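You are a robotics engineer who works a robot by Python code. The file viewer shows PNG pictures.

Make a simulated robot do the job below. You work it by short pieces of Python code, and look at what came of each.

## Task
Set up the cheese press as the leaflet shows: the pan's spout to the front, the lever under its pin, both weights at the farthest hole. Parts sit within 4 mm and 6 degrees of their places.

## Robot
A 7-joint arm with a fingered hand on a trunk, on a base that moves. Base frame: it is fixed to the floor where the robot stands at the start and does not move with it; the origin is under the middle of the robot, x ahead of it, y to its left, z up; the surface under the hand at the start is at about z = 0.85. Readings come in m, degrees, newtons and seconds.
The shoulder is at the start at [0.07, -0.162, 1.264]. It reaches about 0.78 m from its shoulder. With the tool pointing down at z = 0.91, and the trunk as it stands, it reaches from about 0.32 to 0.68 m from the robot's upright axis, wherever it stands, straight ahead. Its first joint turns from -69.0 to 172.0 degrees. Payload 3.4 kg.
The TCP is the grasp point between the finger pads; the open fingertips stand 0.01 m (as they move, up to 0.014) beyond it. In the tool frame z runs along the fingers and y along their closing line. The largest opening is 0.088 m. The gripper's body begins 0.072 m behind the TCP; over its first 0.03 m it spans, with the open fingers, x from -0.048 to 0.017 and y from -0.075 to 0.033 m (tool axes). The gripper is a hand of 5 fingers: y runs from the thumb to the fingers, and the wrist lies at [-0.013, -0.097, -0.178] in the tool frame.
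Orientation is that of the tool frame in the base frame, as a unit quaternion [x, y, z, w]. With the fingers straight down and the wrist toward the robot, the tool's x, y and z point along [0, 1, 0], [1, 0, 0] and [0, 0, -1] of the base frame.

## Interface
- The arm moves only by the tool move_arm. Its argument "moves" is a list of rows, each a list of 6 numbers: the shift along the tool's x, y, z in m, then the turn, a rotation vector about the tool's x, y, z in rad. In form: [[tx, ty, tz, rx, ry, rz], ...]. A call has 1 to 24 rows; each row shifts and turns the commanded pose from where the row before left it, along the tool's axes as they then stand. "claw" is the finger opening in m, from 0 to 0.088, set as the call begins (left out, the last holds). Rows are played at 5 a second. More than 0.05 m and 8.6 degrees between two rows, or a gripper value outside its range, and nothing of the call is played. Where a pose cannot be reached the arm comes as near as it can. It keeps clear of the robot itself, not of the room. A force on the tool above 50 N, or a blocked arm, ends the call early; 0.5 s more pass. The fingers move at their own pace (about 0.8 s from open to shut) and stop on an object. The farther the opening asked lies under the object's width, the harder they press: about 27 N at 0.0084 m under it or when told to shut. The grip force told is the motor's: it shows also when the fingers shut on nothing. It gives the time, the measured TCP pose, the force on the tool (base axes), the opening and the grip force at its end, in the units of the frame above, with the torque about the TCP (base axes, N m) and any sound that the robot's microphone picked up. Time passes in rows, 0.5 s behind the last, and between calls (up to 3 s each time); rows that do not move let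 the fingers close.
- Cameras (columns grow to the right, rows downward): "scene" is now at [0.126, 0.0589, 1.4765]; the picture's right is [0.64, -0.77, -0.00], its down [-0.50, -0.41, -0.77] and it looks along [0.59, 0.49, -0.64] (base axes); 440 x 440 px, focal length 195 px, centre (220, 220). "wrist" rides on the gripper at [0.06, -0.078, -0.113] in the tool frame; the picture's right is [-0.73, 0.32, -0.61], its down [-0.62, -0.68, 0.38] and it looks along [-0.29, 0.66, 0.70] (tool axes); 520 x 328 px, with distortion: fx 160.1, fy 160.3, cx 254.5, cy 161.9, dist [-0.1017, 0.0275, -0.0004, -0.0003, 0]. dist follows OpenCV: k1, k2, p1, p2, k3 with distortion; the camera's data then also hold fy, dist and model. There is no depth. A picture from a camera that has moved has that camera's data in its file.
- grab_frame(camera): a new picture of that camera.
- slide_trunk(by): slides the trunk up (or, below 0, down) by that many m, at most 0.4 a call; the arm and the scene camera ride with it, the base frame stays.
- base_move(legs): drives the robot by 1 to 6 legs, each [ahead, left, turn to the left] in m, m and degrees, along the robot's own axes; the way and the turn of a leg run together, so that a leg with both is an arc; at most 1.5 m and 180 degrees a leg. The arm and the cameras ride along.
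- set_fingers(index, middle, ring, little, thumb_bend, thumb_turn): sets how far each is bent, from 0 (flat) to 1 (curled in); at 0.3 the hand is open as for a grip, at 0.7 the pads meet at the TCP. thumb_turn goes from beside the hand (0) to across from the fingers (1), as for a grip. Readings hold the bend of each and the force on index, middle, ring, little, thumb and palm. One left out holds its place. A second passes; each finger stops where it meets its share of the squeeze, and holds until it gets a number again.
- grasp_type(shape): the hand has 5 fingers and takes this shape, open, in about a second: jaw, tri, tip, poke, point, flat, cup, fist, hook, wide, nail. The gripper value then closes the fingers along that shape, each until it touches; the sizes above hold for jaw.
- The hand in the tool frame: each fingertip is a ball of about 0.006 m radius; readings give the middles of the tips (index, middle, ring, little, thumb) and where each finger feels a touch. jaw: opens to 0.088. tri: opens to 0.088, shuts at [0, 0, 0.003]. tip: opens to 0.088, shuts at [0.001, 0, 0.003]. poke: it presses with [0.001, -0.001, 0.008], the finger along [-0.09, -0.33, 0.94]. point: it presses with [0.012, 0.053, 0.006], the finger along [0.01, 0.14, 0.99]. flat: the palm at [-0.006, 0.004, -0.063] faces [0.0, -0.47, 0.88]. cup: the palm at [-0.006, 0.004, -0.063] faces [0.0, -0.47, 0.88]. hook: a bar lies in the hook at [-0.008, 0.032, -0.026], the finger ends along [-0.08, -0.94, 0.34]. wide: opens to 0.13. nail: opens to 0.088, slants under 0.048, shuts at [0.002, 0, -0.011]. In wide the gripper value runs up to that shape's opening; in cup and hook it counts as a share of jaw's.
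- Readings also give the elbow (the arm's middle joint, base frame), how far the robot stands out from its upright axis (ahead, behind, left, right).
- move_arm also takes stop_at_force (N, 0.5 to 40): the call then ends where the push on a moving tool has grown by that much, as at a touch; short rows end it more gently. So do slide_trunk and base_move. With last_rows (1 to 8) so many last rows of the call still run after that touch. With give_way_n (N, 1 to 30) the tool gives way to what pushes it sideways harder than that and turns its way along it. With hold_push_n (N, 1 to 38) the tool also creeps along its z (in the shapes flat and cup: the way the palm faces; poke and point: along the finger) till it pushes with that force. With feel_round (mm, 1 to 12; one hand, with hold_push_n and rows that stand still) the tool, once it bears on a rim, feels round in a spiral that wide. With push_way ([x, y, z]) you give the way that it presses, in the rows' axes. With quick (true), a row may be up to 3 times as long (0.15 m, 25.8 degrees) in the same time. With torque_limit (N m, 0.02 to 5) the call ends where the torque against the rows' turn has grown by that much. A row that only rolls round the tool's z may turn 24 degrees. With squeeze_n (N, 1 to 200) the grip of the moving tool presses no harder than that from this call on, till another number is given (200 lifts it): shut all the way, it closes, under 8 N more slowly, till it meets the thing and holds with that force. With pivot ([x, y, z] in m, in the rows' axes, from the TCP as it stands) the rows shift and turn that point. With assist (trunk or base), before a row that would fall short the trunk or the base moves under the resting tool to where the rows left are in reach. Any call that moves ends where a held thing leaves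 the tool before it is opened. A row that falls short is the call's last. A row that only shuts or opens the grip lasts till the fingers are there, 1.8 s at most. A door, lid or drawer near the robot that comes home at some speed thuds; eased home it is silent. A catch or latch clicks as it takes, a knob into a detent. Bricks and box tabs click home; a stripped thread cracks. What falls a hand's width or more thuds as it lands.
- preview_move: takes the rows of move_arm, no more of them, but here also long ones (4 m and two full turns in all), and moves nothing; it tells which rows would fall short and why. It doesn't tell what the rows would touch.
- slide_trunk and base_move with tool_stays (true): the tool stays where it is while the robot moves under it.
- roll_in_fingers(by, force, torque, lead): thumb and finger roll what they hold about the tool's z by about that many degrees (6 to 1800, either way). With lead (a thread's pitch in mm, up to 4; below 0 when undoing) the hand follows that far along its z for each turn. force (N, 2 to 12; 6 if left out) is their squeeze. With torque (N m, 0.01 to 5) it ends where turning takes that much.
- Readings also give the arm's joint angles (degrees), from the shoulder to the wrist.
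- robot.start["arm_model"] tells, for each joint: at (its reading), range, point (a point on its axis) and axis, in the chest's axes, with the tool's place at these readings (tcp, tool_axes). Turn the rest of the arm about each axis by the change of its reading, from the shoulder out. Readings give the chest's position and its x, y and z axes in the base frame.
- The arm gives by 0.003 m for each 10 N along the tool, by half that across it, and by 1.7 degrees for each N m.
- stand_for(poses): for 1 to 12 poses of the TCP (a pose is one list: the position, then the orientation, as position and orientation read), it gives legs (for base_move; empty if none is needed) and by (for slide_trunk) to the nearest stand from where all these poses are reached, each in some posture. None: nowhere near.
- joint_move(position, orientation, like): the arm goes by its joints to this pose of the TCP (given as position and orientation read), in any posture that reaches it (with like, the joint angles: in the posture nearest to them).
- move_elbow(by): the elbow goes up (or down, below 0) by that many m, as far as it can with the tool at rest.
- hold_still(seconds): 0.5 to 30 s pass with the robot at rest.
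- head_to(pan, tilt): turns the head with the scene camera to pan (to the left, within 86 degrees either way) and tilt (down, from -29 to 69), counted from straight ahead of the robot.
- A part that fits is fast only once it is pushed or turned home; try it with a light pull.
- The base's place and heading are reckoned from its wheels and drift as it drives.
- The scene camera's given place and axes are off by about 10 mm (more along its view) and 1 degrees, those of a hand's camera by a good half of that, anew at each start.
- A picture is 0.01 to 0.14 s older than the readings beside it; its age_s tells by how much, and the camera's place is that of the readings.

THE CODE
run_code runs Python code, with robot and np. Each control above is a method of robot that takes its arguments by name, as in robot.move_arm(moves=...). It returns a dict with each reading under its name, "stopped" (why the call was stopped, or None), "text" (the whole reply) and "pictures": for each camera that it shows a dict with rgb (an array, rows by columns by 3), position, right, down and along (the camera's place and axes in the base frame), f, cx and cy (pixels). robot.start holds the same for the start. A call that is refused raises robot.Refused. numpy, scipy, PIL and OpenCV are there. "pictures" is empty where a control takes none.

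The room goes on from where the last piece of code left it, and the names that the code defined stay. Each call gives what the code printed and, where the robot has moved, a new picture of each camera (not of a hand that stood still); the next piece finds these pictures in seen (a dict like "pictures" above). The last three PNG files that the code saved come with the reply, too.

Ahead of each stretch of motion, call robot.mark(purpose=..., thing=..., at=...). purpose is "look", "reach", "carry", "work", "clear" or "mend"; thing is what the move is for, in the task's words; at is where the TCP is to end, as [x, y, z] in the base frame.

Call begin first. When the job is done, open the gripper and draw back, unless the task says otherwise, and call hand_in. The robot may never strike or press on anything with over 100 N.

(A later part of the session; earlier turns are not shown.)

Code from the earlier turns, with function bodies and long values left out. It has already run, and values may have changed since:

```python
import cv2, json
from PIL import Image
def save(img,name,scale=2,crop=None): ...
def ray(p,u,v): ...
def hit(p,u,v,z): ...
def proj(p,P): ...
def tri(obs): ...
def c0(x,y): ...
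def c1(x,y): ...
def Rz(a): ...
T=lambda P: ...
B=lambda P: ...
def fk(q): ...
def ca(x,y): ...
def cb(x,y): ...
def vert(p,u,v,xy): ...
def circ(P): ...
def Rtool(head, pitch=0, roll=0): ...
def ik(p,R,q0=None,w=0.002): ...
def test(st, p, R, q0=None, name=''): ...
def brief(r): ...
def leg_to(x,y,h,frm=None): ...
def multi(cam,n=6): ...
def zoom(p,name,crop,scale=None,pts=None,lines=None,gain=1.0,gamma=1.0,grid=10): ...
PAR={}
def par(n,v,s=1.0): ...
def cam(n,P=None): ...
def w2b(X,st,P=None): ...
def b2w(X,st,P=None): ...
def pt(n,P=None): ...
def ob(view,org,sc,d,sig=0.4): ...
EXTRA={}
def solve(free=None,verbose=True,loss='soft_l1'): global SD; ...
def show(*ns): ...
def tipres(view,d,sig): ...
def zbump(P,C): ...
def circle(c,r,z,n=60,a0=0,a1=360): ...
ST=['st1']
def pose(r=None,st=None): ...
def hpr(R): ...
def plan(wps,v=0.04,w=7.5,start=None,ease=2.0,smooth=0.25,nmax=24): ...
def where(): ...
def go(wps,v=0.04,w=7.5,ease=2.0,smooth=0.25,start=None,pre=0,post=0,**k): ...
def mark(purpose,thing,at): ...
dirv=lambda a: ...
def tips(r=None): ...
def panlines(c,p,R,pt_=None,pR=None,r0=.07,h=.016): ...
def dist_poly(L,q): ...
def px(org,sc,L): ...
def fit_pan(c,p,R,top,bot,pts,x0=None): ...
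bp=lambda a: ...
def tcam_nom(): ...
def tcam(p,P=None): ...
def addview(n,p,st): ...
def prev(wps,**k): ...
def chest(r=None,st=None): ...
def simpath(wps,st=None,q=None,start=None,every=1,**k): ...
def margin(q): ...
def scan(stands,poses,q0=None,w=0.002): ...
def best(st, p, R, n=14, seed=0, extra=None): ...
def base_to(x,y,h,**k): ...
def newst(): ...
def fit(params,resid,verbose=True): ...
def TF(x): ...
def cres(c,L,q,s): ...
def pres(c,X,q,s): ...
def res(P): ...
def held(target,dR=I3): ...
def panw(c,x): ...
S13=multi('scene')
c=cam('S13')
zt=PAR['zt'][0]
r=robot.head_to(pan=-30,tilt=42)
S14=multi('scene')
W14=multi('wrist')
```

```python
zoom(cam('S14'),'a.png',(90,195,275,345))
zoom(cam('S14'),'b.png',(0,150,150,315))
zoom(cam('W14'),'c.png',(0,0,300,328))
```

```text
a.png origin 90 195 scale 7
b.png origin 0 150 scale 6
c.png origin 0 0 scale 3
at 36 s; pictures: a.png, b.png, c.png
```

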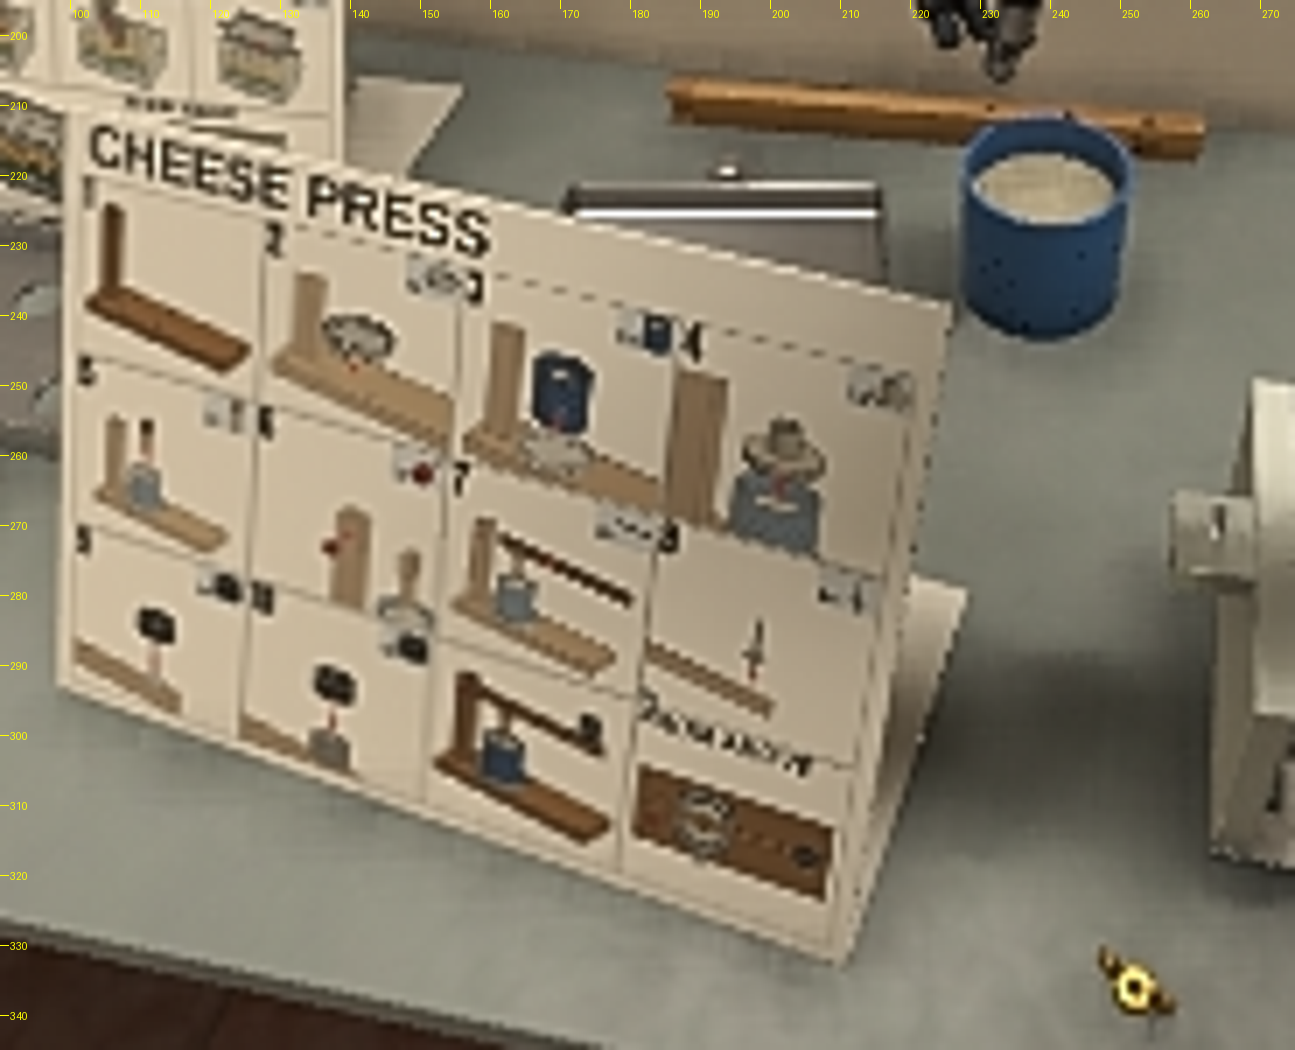

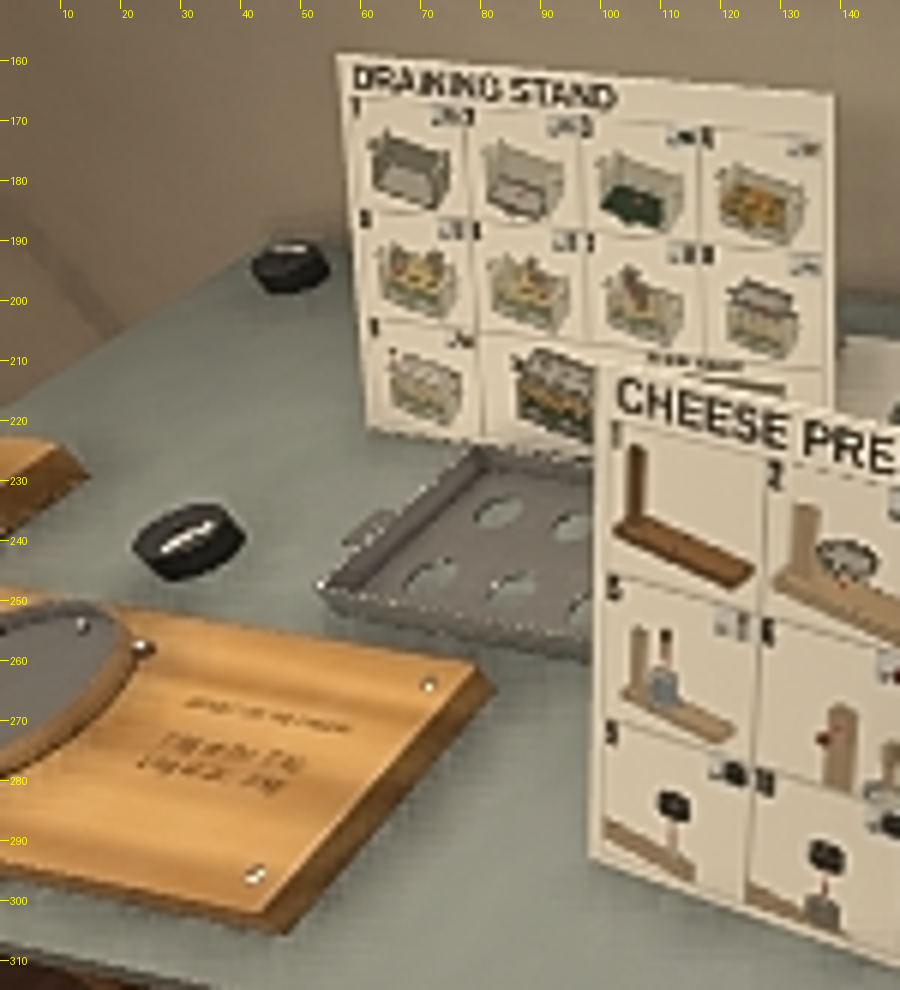

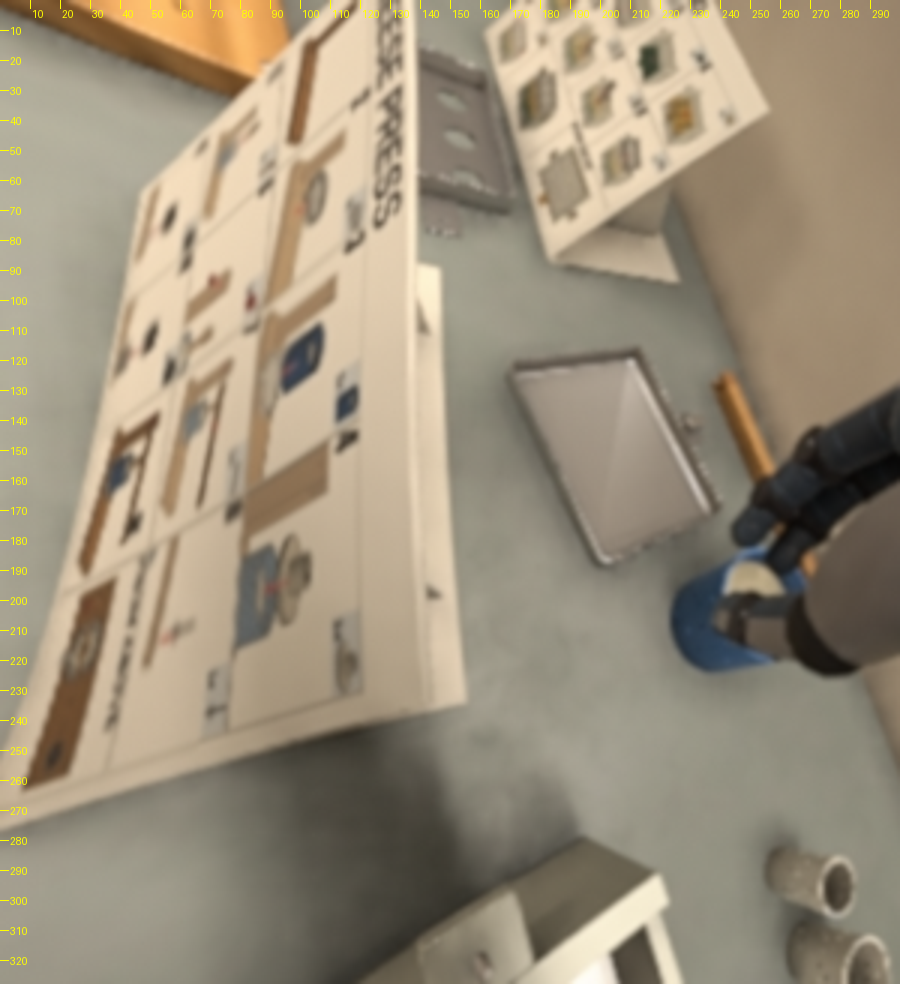

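```python
ob('S14',(90,195),7,dict(clTR=(953,303),clBR=(842,969),clBL=(54,686),clKR=(968,594),nut=(1134,987),dlKR=(463,85),trBL=(567,186,.8),trBR=(882,184,.8)),0.45)
ob('S14',(0,150),6,dict(scrFR=(254,875),scrBR=(429,685),brdBR=(475,664),brdFR=(260,912),brbFR=(286,936),studBR=(143,649),dlBL=(366,430),dlTL=(335,52),dlTR=(834,93),hBR=(54,440),w1=(189,526,.8),th1=(430,575),th2=(498,511),th3=(514,585),clTL=(595,365,.7)),0.45)
ob('W14',(0,0),3,dict(clBL=(140,193),clTR=(425,710,2),clKR=(467,703),clKL=(440,268),dlBR=(551,263),dlTR=(771,109),dlKR=(680,283),trBL=(640,348,1),trBR=(722,508,1)),0.7)
ob('S13',(225,130),7,dict(nut=(632,650)),0.6)
ob('S1',(0,130),3,dict(dlTL=(247,155)),0.6)
solve(); show(ST[0],'clTR','clKR','dlTR','dlTL','cs','cw','mould')
def rect(c,TL,TR,BL,W=1260,H=900):
    u,v=np.meshgrid(np.linspace(0,1,W),np.linspace(0,1,H)); X=TL+u[...,None]*(TR-TL)+v[...,None]*(BL-TL)
    q=proj(c,X.reshape(-1,3)).reshape(H,W,2).astype(np.float32)-0.5
    return cv2.remap(c['rgb'],q[...,0],q[...,1],cv2.INTER_CUBIC)
Image.fromarray(rect(cam('W14'),pt('clTL'),pt('clTR'),pt('clBL'))).save('a.png')
Image.fromarray(rect(cam('S14'),pt('clTL'),pt('clTR'),pt('clBL'))).save('b.png')
zoom(cam('S14'),'c.png',(180,200,270,250))
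```

```text
cost 95.89045705399317 n 882
S0 rms 0.30 []
S1 rms 0.19 []
S2 rms 0.32 [('ptFR', [-0.6, 1.0])]
W0 rms 0.25 []
W2 rms 0.44 []
W3 rms 0.12 []
S9 rms 0.26 []
W9 rms 0.36 []
W10 rms 0.39 []
S10 rms 0.17 []
W12 rms 0.35 []
S13 rms 0.25 []
S14 rms 0.44 []
W14 rms 0.30 []
st3 [ 0.565   0.1951 -0.2787] +- [0.0024 0.0022 0.0033]
p_clTR [ 0.0805 -0.8506  1.1153] +- [0.0018 0.0021 0.0016]
p_clKR [ 0.1224 -0.8562  0.8487] +- [0.0025 0.0022 0.0054]
p_dlTR [ 0.4482 -0.4031  1.1141] +- [0.008  0.0071 0.0043]
p_dlTL [0.4442 0.0121 1.1155] +- [0.0048 0.0039 0.0028]
cs [-0.0061  0.0025 -0.0146  0.0122 -0.0063  0.    ] +- [0.001  0.0014 0.0012 0.0017 0.0016 0.0015]
cw [ 0.0008  0.0013  0.0024 -0.0016 -0.0019 -0.0001] +- [0.0007 0.0006 0.0009 0.0021 0.0018 0.0017]
p_mould [ 0.3568 -0.8652  0.9513] +- [0.0103 0.0128 0.0087]
c.png origin 180 200 scale 14
at 36 s; pictures: a.png, b.png, c.png
```

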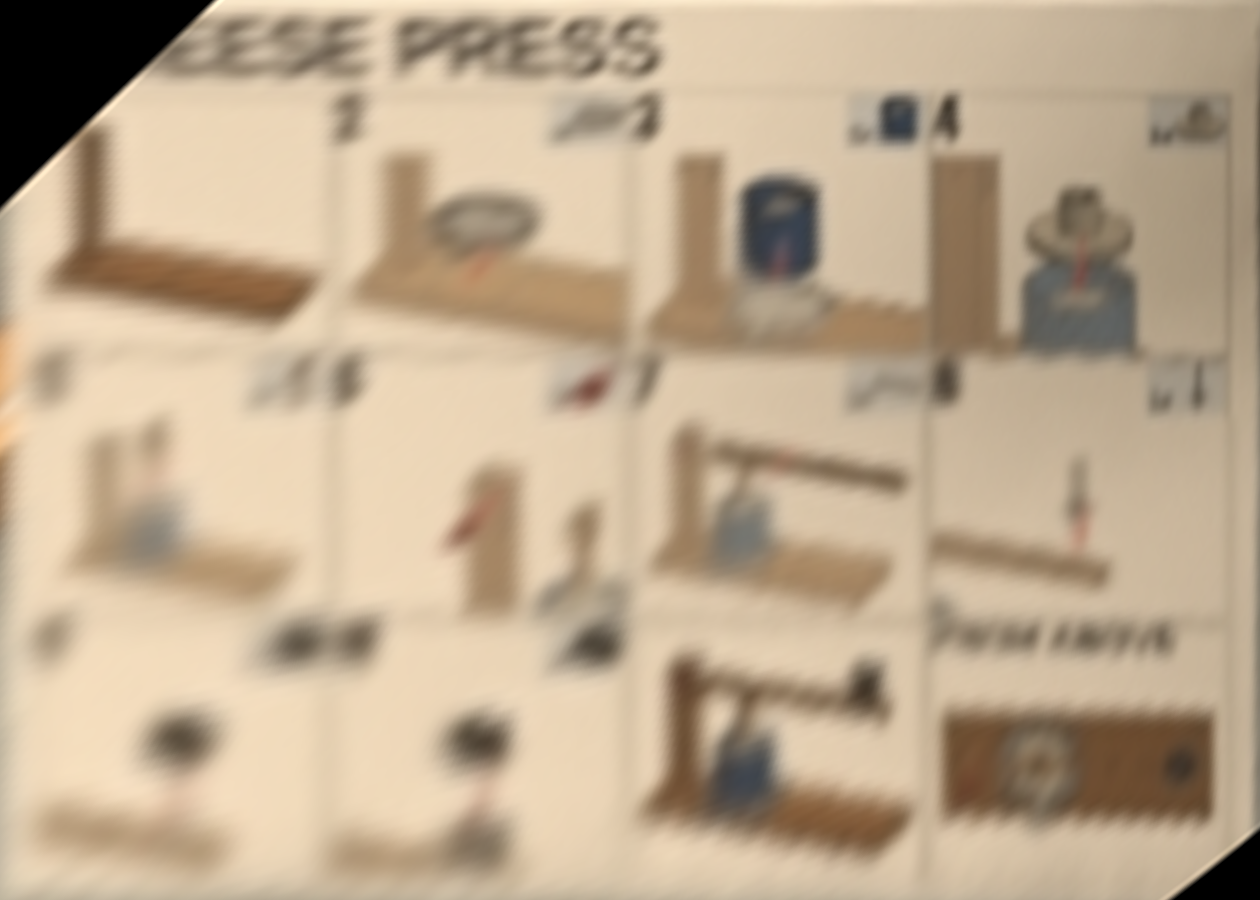

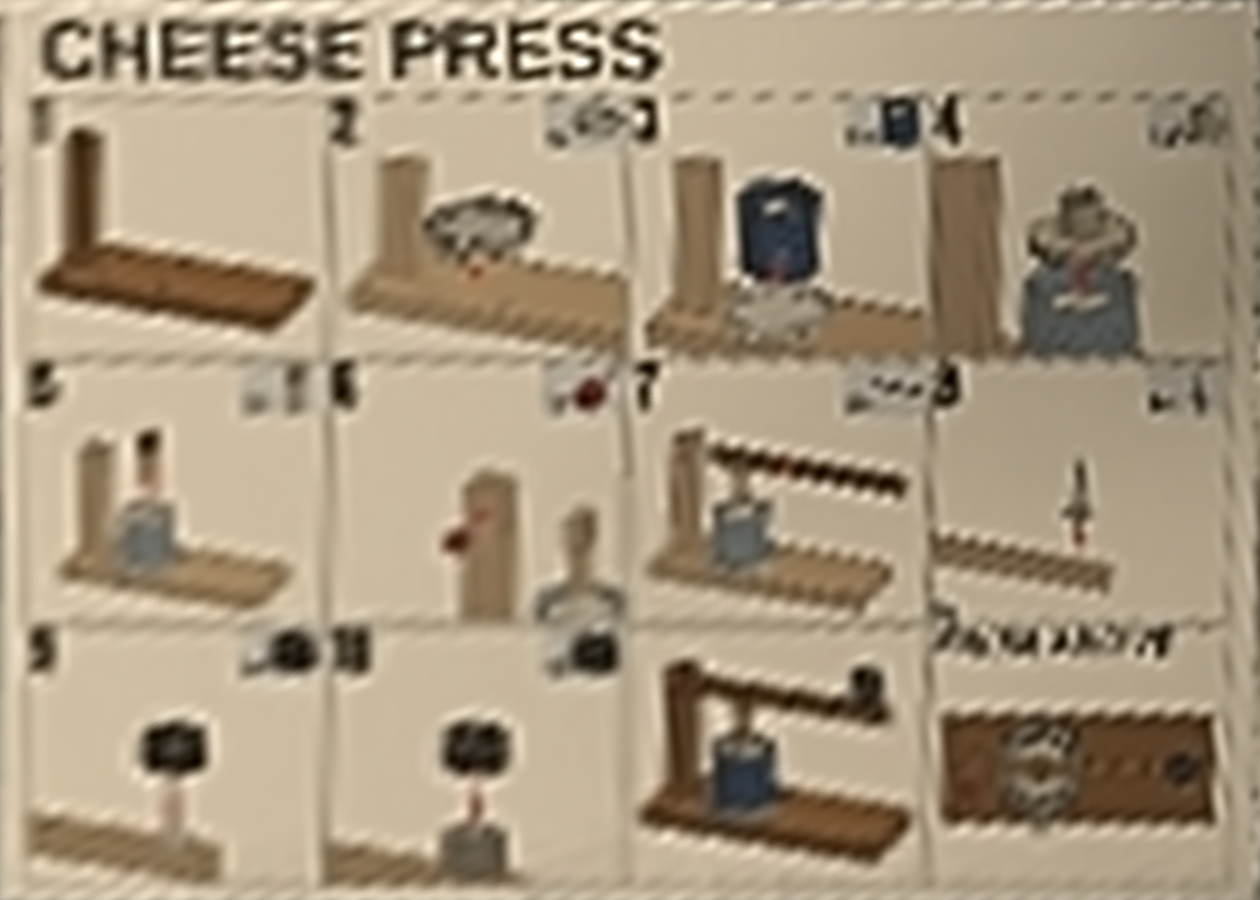

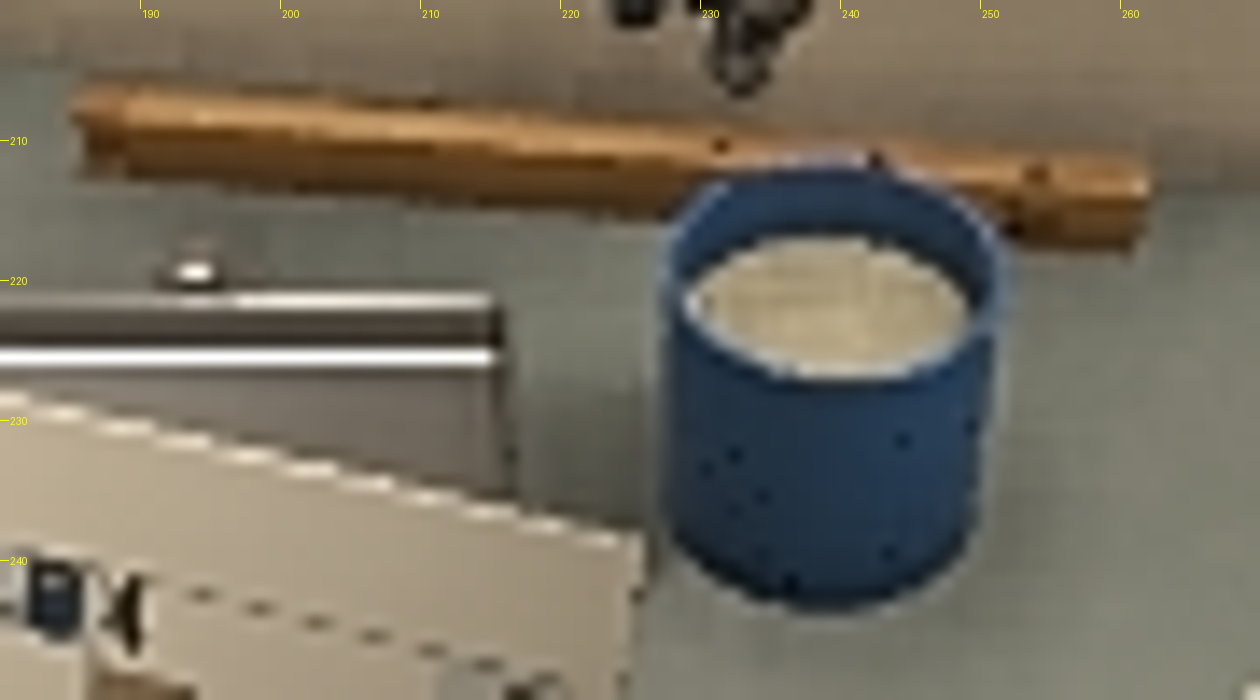

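```python
cS,cW,c0_=cam('S14'),cam('W14'),cam('W0'); zt=PAR['zt'][0]
def res(P):
    c=P['c']; r0,h,hc,ri=P['s']; a=(180,200)
    return [cres(cS,circle(c,r0,zt+h,120),px(a,14,[(657,265),(690,200),(760,160),(840,148),(920,165),(990,215),(1012,280),(960,357),(850,388),(740,365)]),.4),
            cres(cS,circle(c,r0,zt,120),px(a,14,[(665,520),(700,570),(770,602),(835,612),(910,596),(965,548)]),.4),
            cres(cS,circle(c,ri,zt+hc,120),px(a,14,[(700,283),(750,250),(830,235),(900,248),(955,285)]),.5),
            cres(cW,circle(c,r0,zt,120),px((0,0),3,[(671,625),(680,595),(680,655),(700,578)]),.7),
            cres(cW,circle(c,r0,zt+h,120),px((0,0),3,[(722,575),(738,552),(765,547)]),1.0),
            cres(c0_,circle(c,r0,zt+h,120),px((0,0),2.5,[(858,645),(882,670),(889,705),(875,734),(850,700),(848,665)]),1.5)]
MP=fit(dict(c=([.357,-.865],.02),s=([.05,.1,.07,.047],.01)),res)
for n,(x,y) in dict(L=(72,108),R=(1150,180),h1=(720,146),h2=(877,160),h3=(1037,175),notch=(110,108),m=(425,110)).items(): print(n,hit(cS,180+x/14,200+y/14,zt+.024))
print('bottom',hit(cS,180+85/14,200+175/14,zt),hit(cS,180+1135/14,200+252/14,zt))
print('wall',hit(cS,180+50/14,200+65/14,zt),hit(cS,180+1250/14,200+195/14,zt))
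print('tray',pt('trBL'),pt('trBR'))
mc=np.r_[MP['c'],zt+MP['s'][1]]
for h,pi in((20,0),(20,10),(30,10),(10,10)):
    print(h,pi); prev([(mc+[-.03,0,.12],Rtool(h,pi)),(mc+[0,0,.04],None),(mc+[0,0,-.03],None)])
```

```text
c [ 0.3601 -0.8677] +- [0.0012 0.0006]
  s [0.0542 0.0971 0.0694 0.0461] +- [0.0006 0.0013 0.0044 0.0037]
  res [[0.5, -0.3, 0.2, 0.9, 0.8, 0.1, -0.6, -0.3, 0.4, 0.5], [-0.5, 0.4, 0.1, 0.5, 0.3, -0.6], [0.0, -0.3, 0.0, 0.2, 0.0], [-0.4, -1.9, 0.4, -1.9], [1.1, 1.0, -0.0], [-0.4, -0.4, -0.2, -0.7, 0.5, 0.3]]
L [ 0.4831 -0.5739  0.8759]
R [ 0.51   -0.9691  0.8759]
h1 [ 0.5025 -0.8144  0.8759]
h2 [ 0.5044 -0.8715  0.8759]
h3 [ 0.5058 -0.9291  0.8759]
notch [ 0.4856 -0.5879  0.8759]
m [ 0.5047 -0.7036  0.8759]
bottom [ 0.4739 -0.5789  0.8519] [ 0.4977 -0.9673  0.8519]
wall [ 0.5374 -0.5441  0.8519] [ 0.5378 -1.0084  0.8519]
tray [ 0.3694 -0.5403  0.8726] [ 0.3865 -0.7572  0.8946]
20 0
11 rows: every row is in reach
20 10
11 rows: every row is in reach
30 10
11 rows: every row is in reach
10 10
11 rows: every row is in reach
at 36 s; pictures: scene, wrist
```

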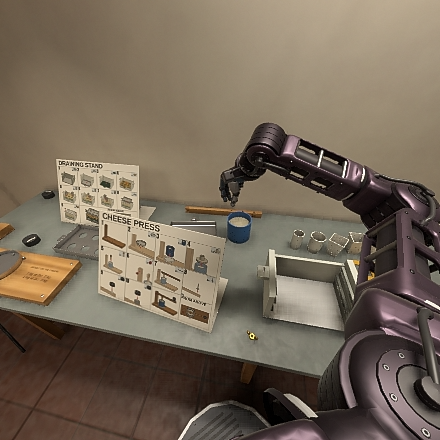

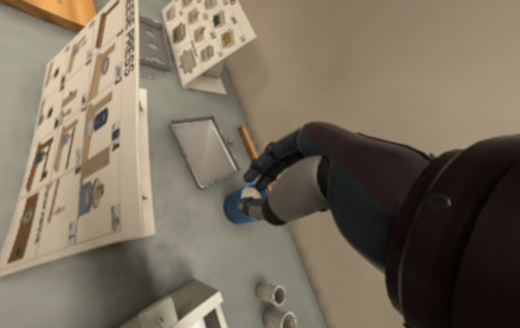

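```python
Rm=Rtool(20,0); gm=mc+Rm@np.array([0.0045,0,0])+[0,0,-.022]
mark("reach","mould",gm)
r=robot.grasp_type(shape='wide'); brief(r); print(r['fingertips'])
r=go([(gm+[-.03,0,.13],Rtool(24,0)),(gm+[0,0,.035],Rm)],claw=0.13); print(r['fingertips'])
S15=multi('scene'); W15=multi('wrist'); addview('S15',S15,ST[0]); addview('W15',W15,ST[0])
def mouldl(c,cc,z0,r0=.053,h=.096): return [proj(c,circle(cc,r0,z0)),proj(c,circle(cc,r0,z0+h)),proj(c,circle(cc,r0-.004,z0+h))]
zoom(cam('W15'),'a.png',(150,90,360,300),lines=mouldl(cam('W15'),MP['c'],zt),pts=proj(cam('W15'),tips()))
zoom(cam('S15'),'b.png',(200,170,290,255),lines=mouldl(cam('S15'),MP['c'],zt),pts=proj(cam('S15'),tips()),gamma=.7)
```

```text
stopped: None | time 37.3 | position [0.4897, -0.6653, 1.1806] | force [-0.1, 0.2, -0.3] | wrist_torque [0.0, 0.02, 0.0] | width 0.1272 | grip_force 0.0 | finger forces [0.1, 0.0, 0.1, 0.1, 0.1, 0.1] | joint angles [83.4, 69.9, -65.1, 113.6, -109.4, 80.9, -137.4] | elbow [0.286, -0.935, 1.2782] | robot x, y, heading [-0.0756, -0.6129, 24.2] | trunk travel left (down, up) [-0.766, 0.174]
[[0.0065, 0.0692, -0.0103], [-0.0095, 0.0686, -0.0093], [-0.0224, 0.063, -0.0092], [-0.0389, 0.0595, -0.0249], [-0.0016, -0.0699, -0.0107]]
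stopped: None | time 40.1 | position [0.6739, -0.7331, 0.964] | force [-0.3, 0.1, 0.2] | wrist_torque [-0.01, -0.03, 0.05] | width 0.1296 | grip_force 0.1 | finger forces [0.0, 0.0, 0.0, 0.0, 0.1, 0.1] | joint angles [71.3, 48.8, -83.2, 50.7, -113.8, 43.2, -148.1] | elbow [0.3368, -0.8356, 1.2068] | robot x, y, heading [-0.0756, -0.6129, 24.2] | trunk travel left (down, up) [-0.758, 0.182]
   extra: {"joints allow a turn about the tool's z of": [60.0, -10.0]}
  at [ 0.3601 -0.8624  0.964 ] head/pitch/roll [20.1 -0.2  0.3]
[[0.0056, 0.07, -0.0123], [-0.0093, 0.0709, -0.0105], [-0.0231, 0.0709, -0.0138], [-0.0385, 0.066, -0.0327], [0.0001, -0.0705, -0.0129]]
a.png origin 150 90 scale 5
b.png origin 200 170 scale 12
at 40 s; pictures: scene, wrist, a.png, b.png
```

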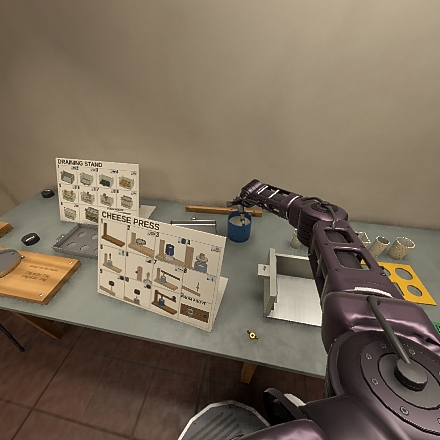

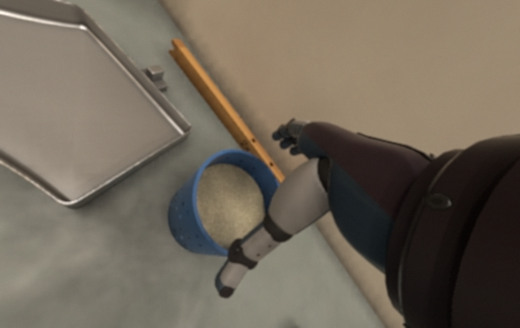

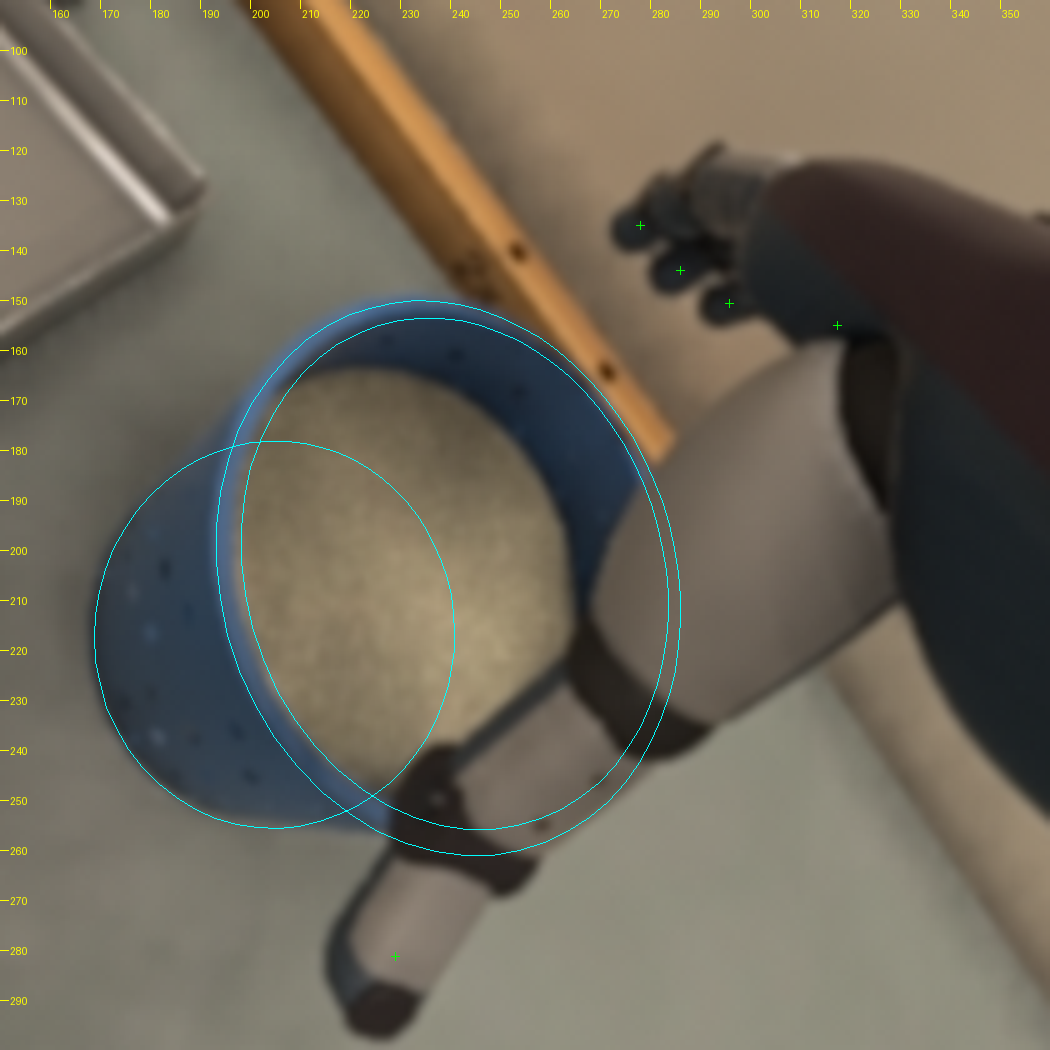

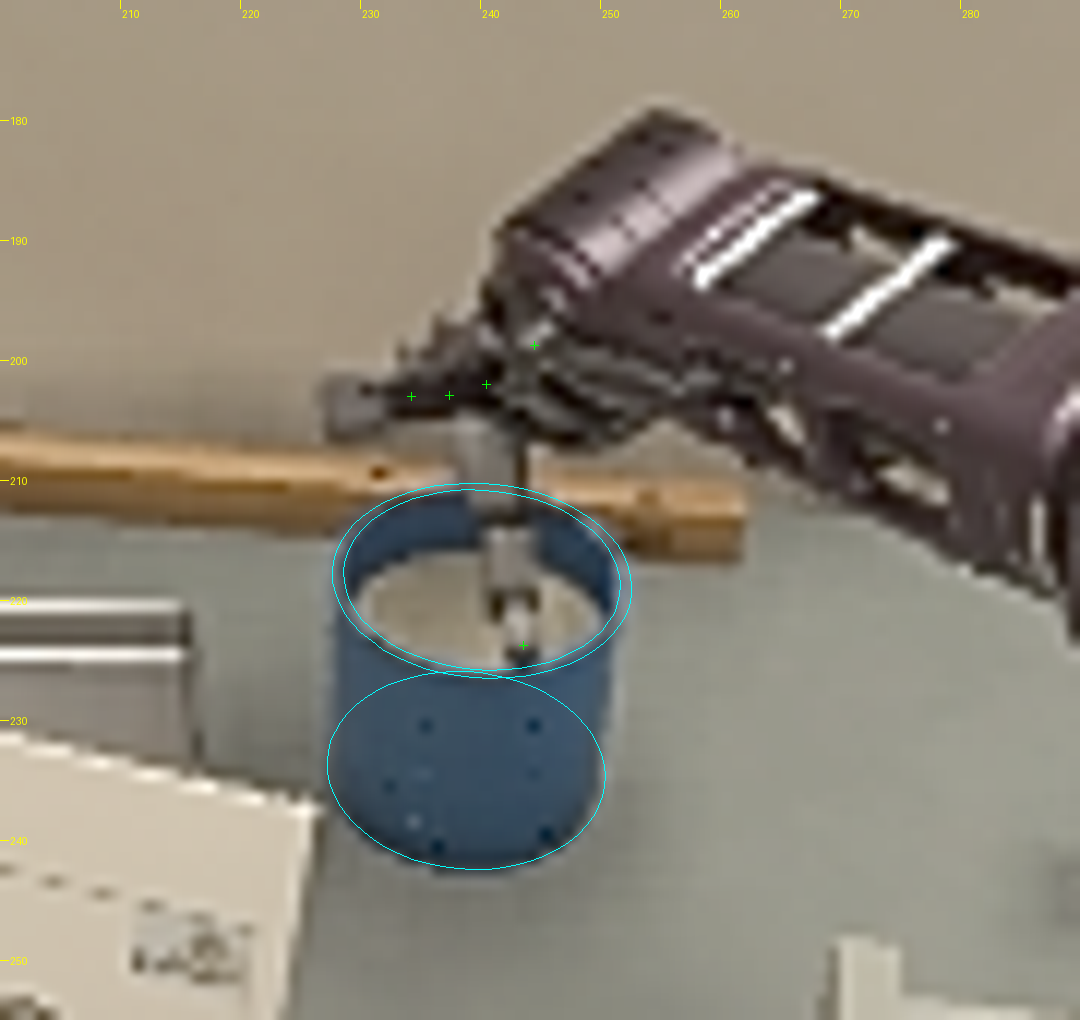

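```python
gm=np.r_[MP['c']+[-.0003,.0005],zt+.096-.024]+Rm@np.array([0.0045,0,0])
r=go([(gm,Rm)],v=0.012,ease=1,stop_at_force=4)
if r['stopped'] is None:
    r=robot.move_arm(moves=[[0]*6]*3,claw=0.09); brief(r); where(); print(r['fingertips'])
W16=multi('wrist'); addview('W16',W16,ST[0])
zoom(cam('W16'),'a.png',(150,90,360,300),lines=mouldl(cam('W16'),MP['c'],zt),pts=proj(cam('W16'),tips()))
zoom(cam('W15'),'b.png',(155,25,295,190))
```

```text
stopped: stopped in row 5: the force on the tool changed by as much as was asked; the commanded pose now lies on the row's line, as far along as the tool got | time 42.3 | position [0.6706, -0.7321, 0.9301] | force [-1.1, 0.0, -0.8] | wrist_torque [-0.02, 0.0, -0.03] | width 0.1297 | grip_force 0.1 | finger forces [0.1, 0.1, 0.1, 0.0, 1.3, 0.0] | joint angles [68.0, 46.6, -83.7, 47.4, -114.7, 39.1, -147.5] | elbow [0.3367, -0.8264, 1.1908] | robot x, y, heading [-0.0756, -0.6129, 24.2] | trunk travel left (down, up) [-0.76, 0.18]
   extra: {'touch': [None, None, None, None, [-0.0013, -0.0481, -0.0204]], "joints allow a turn about the tool's z of": [50.0, -10.0], 'stopped in row 5': "the force on the tool changed by as much as was asked; the commanded pose now lies on the row's line, as far along as the tool got"}
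  at [ 0.3566 -0.8623  0.9301] head/pitch/roll [20.3  0.1 -0.2]
a.png origin 150 90 scale 5
b.png origin 155 25 scale 6
at 42 s; pictures: scene, wrist, a.png, b.png
```

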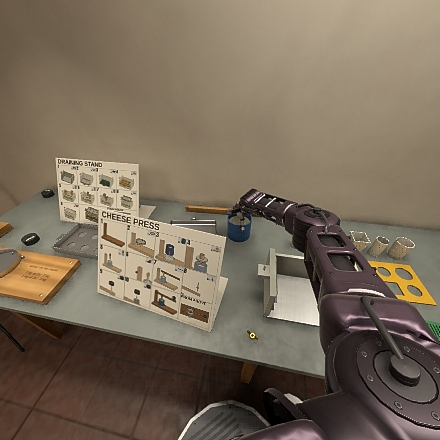

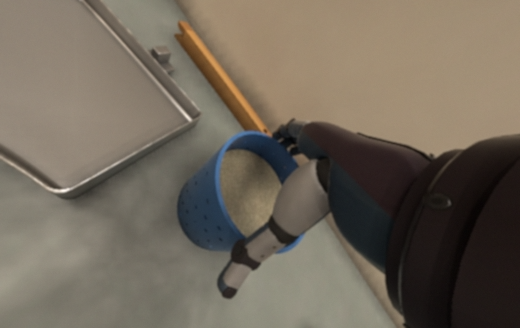

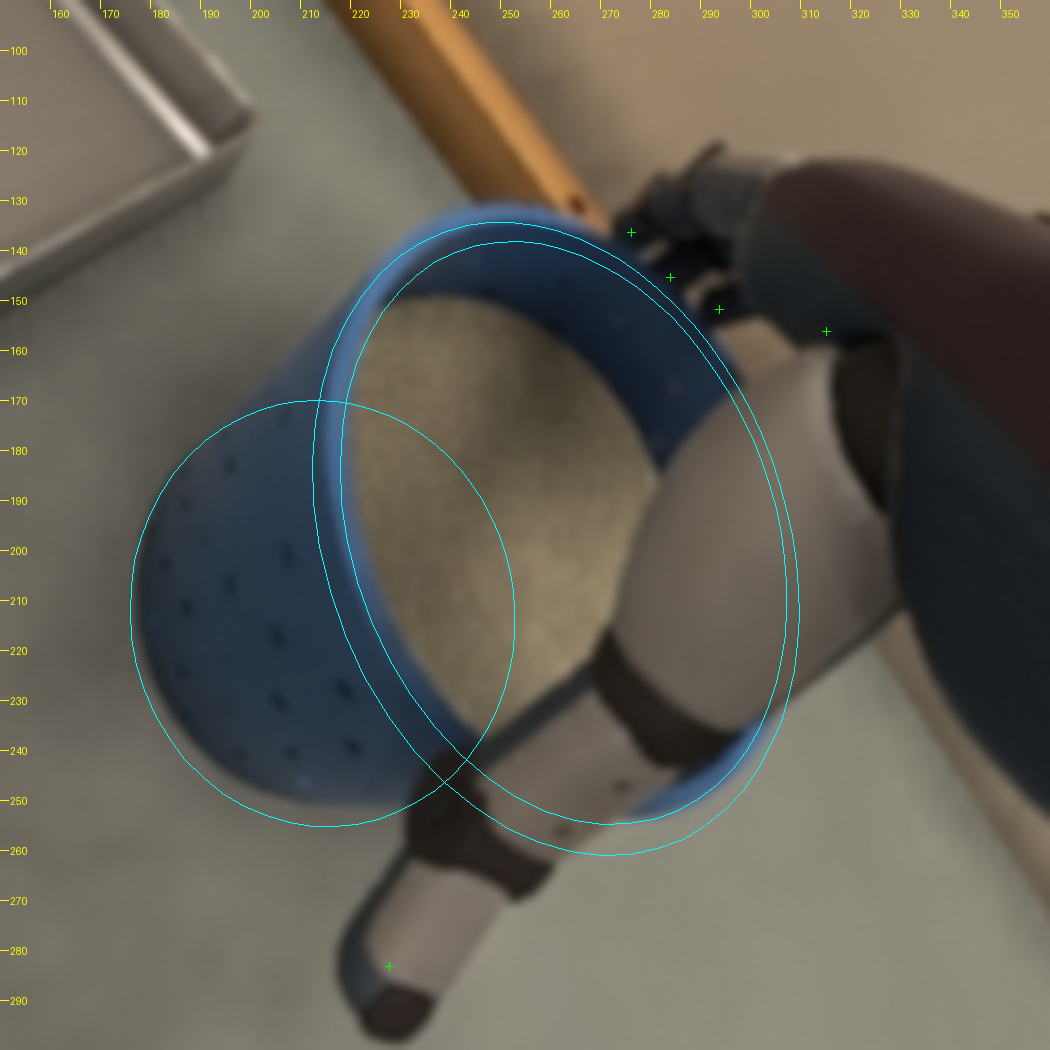

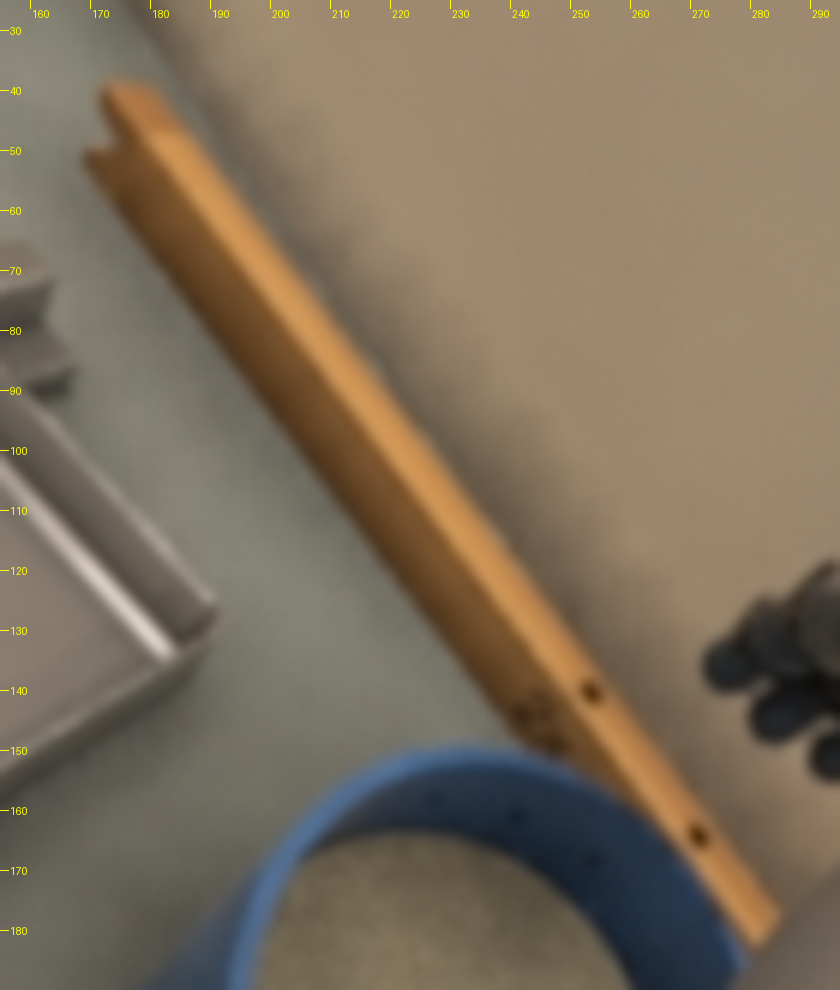

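```python
r=robot.move_arm(moves=[[0,-.001,0,0,0,0],[0]*6,[0]*6],claw=0.085); brief(r); where(); print(r['fingertips'],r['bend'])
W17=multi('wrist'); addview('W17',W17,ST[0])
zoom(cam('W17'),'a.png',(150,90,360,300),lines=mouldl(cam('W17'),MP['c'],zt),pts=proj(cam('W17'),tips()))
```

```text
stopped: None | time 43.4 | position [0.6701, -0.7316, 0.9324] | force [1.6, 0.6, 3.6] | wrist_torque [-0.01, -0.01, -0.05] | width 0.1164 | grip_force 5.2 | finger forces [3.4, 0.7, 1.6, 0.1, 3.7, 0.0] | joint angles [68.0, 46.9, -83.7, 47.7, -115.1, 38.9, -147.1] | elbow [0.3358, -0.8312, 1.1924] | robot x, y, heading [-0.0756, -0.6129, 24.2] | trunk travel left (down, up) [-0.76, 0.18]
   extra: {'mean force': [1.56, -0.18, 3.37], 'touch': [[0.006, 0.0529, -0.0176], [-0.0101, 0.0541, -0.0022], [-0.0226, 0.0504, -0.0178], None, [0.0001, -0.0499, -0.0189]], "joints allow a turn about the tool's z of": [50.0, -10.0]}
  at [ 0.356  -0.862   0.9324] head/pitch/roll [20.1  0.4 -0.3]
[[0.0046, 0.0606, -0.0055], [-0.009, 0.0589, -0.002], [-0.0232, 0.0559, -0.0025], [-0.0364, 0.0517, -0.0188], [0.0012, -0.0681, -0.0104]] [0.22, 0.24, 0.26, 0.26, 0.0, 1.0]
a.png origin 150 90 scale 5
at 43 s; pictures: scene, wrist, a.png
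```

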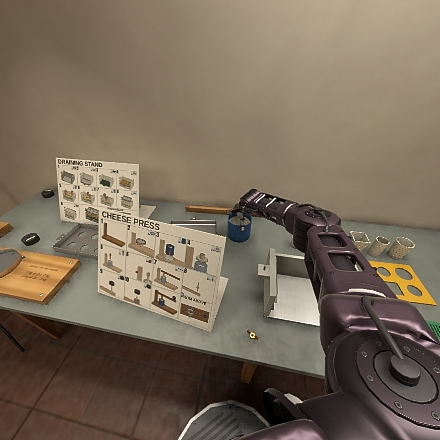

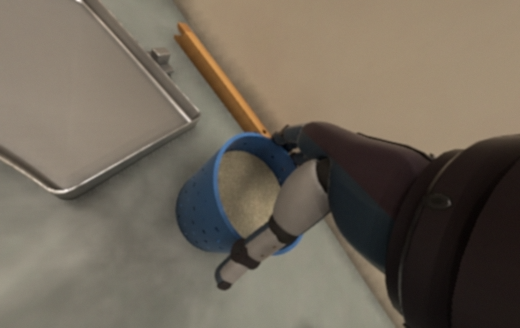

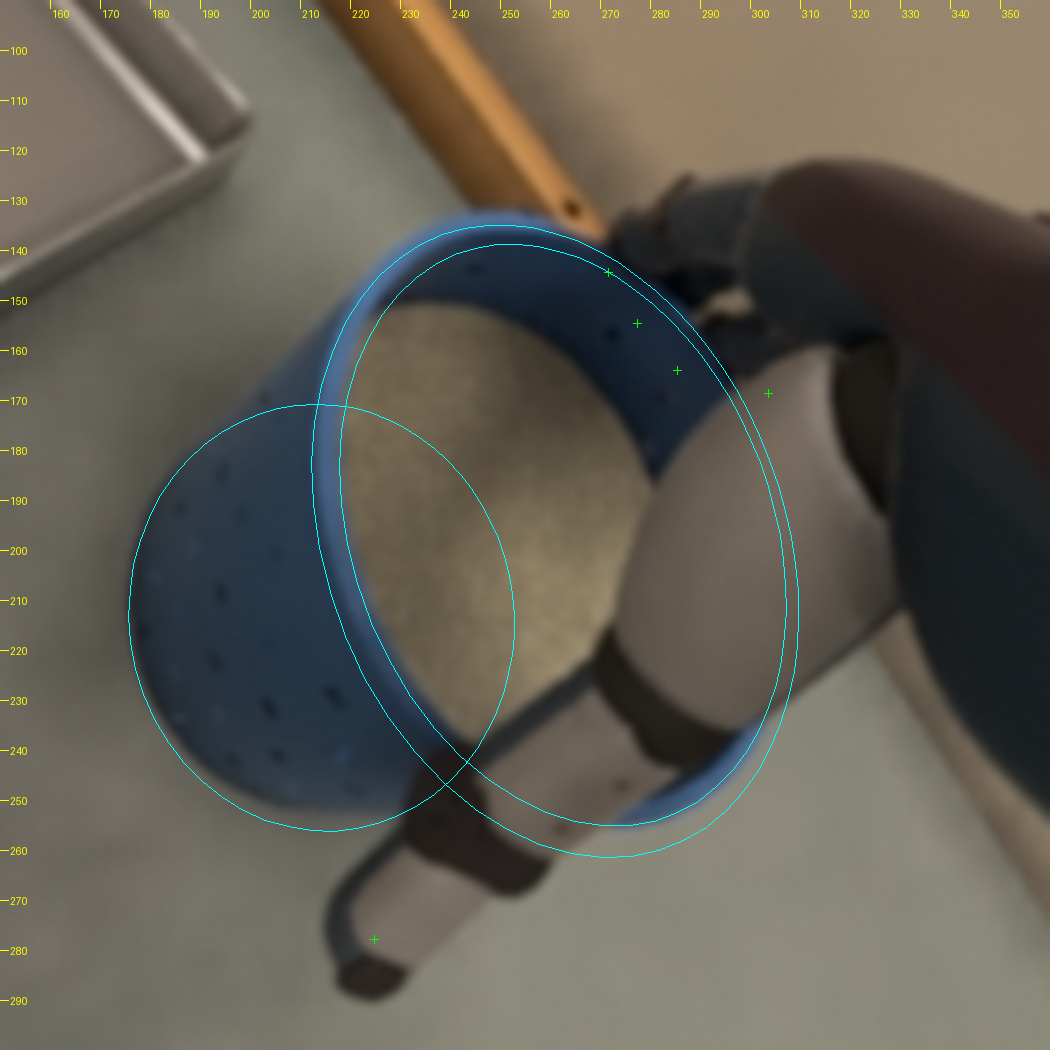

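```python
def onx(c,u,v,x=0.0):
    o,d=ray(c,u,v); return o+d*(x-o[0])/d[0]
tc=tcam(W17)
print('wide 0.116')
for n,(x,y) in dict(tipend=(370,985),tip=(375,938),IP=(470,808),MCP=(650,700),base=(870,420)).items(): print(' ',n,onx(tc,150+x/5,90+y/5))
for n,(x,y) in dict(inner_tip=(325,920),inner_IP=(410,790),inner_mid=(510,718),inner_MCP=(600,645)).items(): print(' ',n,onx(tc,150+x/5,90+y/5))
print('jaw 0.088')
for n,(x,y) in dict(tip=(168,858),IP=(235,780),MCP=(460,665)).items(): print(' ',n,onx(tc,205+x/7,125+y/7))
print('tri 0.025')
for n,(x,y) in dict(tip=(440,715),IP=(445,735),MCP=(615,765)).items(): print(' ',n,onx(tc,170+x/6,90+y/6))
print('index at 0.088')
for n,(x,y) in dict(tip=(405,199),DIP=(435,165),PIP=(505,125),MCP=(690,100)).items(): print(' ',n,onx(tc,205+x/7,125+y/7,.006))
print('index at 0.13')
for n,(x,y) in dict(tip=(634,230),DIP=(662,200),PIP=(708,178)).items(): print(' ',n,onx(tc,150+x/5,90+y/5,.006))
print('index at 0.025')
for n,(x,y) in dict(tip=(490,501),DIP=(530,435),PIP=(612,345),MCP=(790,300)).items(): print(' ',n,onx(tc,170+x/6,90+y/6,.007))
zoom(tcam(W17),'a.png',(200,100,400,300),gamma=.6)
```

```text
wide 0.116
  tipend [ 0.     -0.0744 -0.0124]
  tip [ 0.     -0.0697 -0.0095]
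  IP [ 0.     -0.0535 -0.0196]
  MCP [ 0.     -0.0415 -0.0466]
  base [ 0.     -0.0114 -0.0713]
  inner_tip [ 0.     -0.0695  0.0051]
  inner_IP [ 0.     -0.0515 -0.0033]
  inner_mid [ 0.     -0.0418 -0.0214]
  inner_MCP [ 0.     -0.0332 -0.0353]
jaw 0.088
  tip [ 0.     -0.0512  0.0012]
  IP [ 0.     -0.043  -0.0059]
  MCP [ 0.     -0.0341 -0.0362]
tri 0.025
  tip [ 0.     -0.0183  0.0043]
  IP [ 0.     -0.0222  0.0005]
  MCP [ 0.     -0.0325 -0.0373]
index at 0.088
  tip [0.006  0.0472 0.0015]
  DIP [ 0.006   0.0521 -0.0036]
  PIP [ 0.006   0.05   -0.0198]
  MCP [ 0.006   0.0266 -0.0563]
index at 0.13
  tip [ 0.006   0.0674 -0.0136]
  DIP [ 0.006   0.073  -0.0206]
  PIP [ 0.006   0.0675 -0.0353]
index at 0.025
  tip [0.007  0.0176 0.004 ]
  DIP [0.007  0.0312 0.0003]
  PIP [ 0.007   0.0447 -0.0151]
  MCP [ 0.007   0.0252 -0.0555]
a.png origin 200 100 scale 5
at 43 s; pictures: a.png
```

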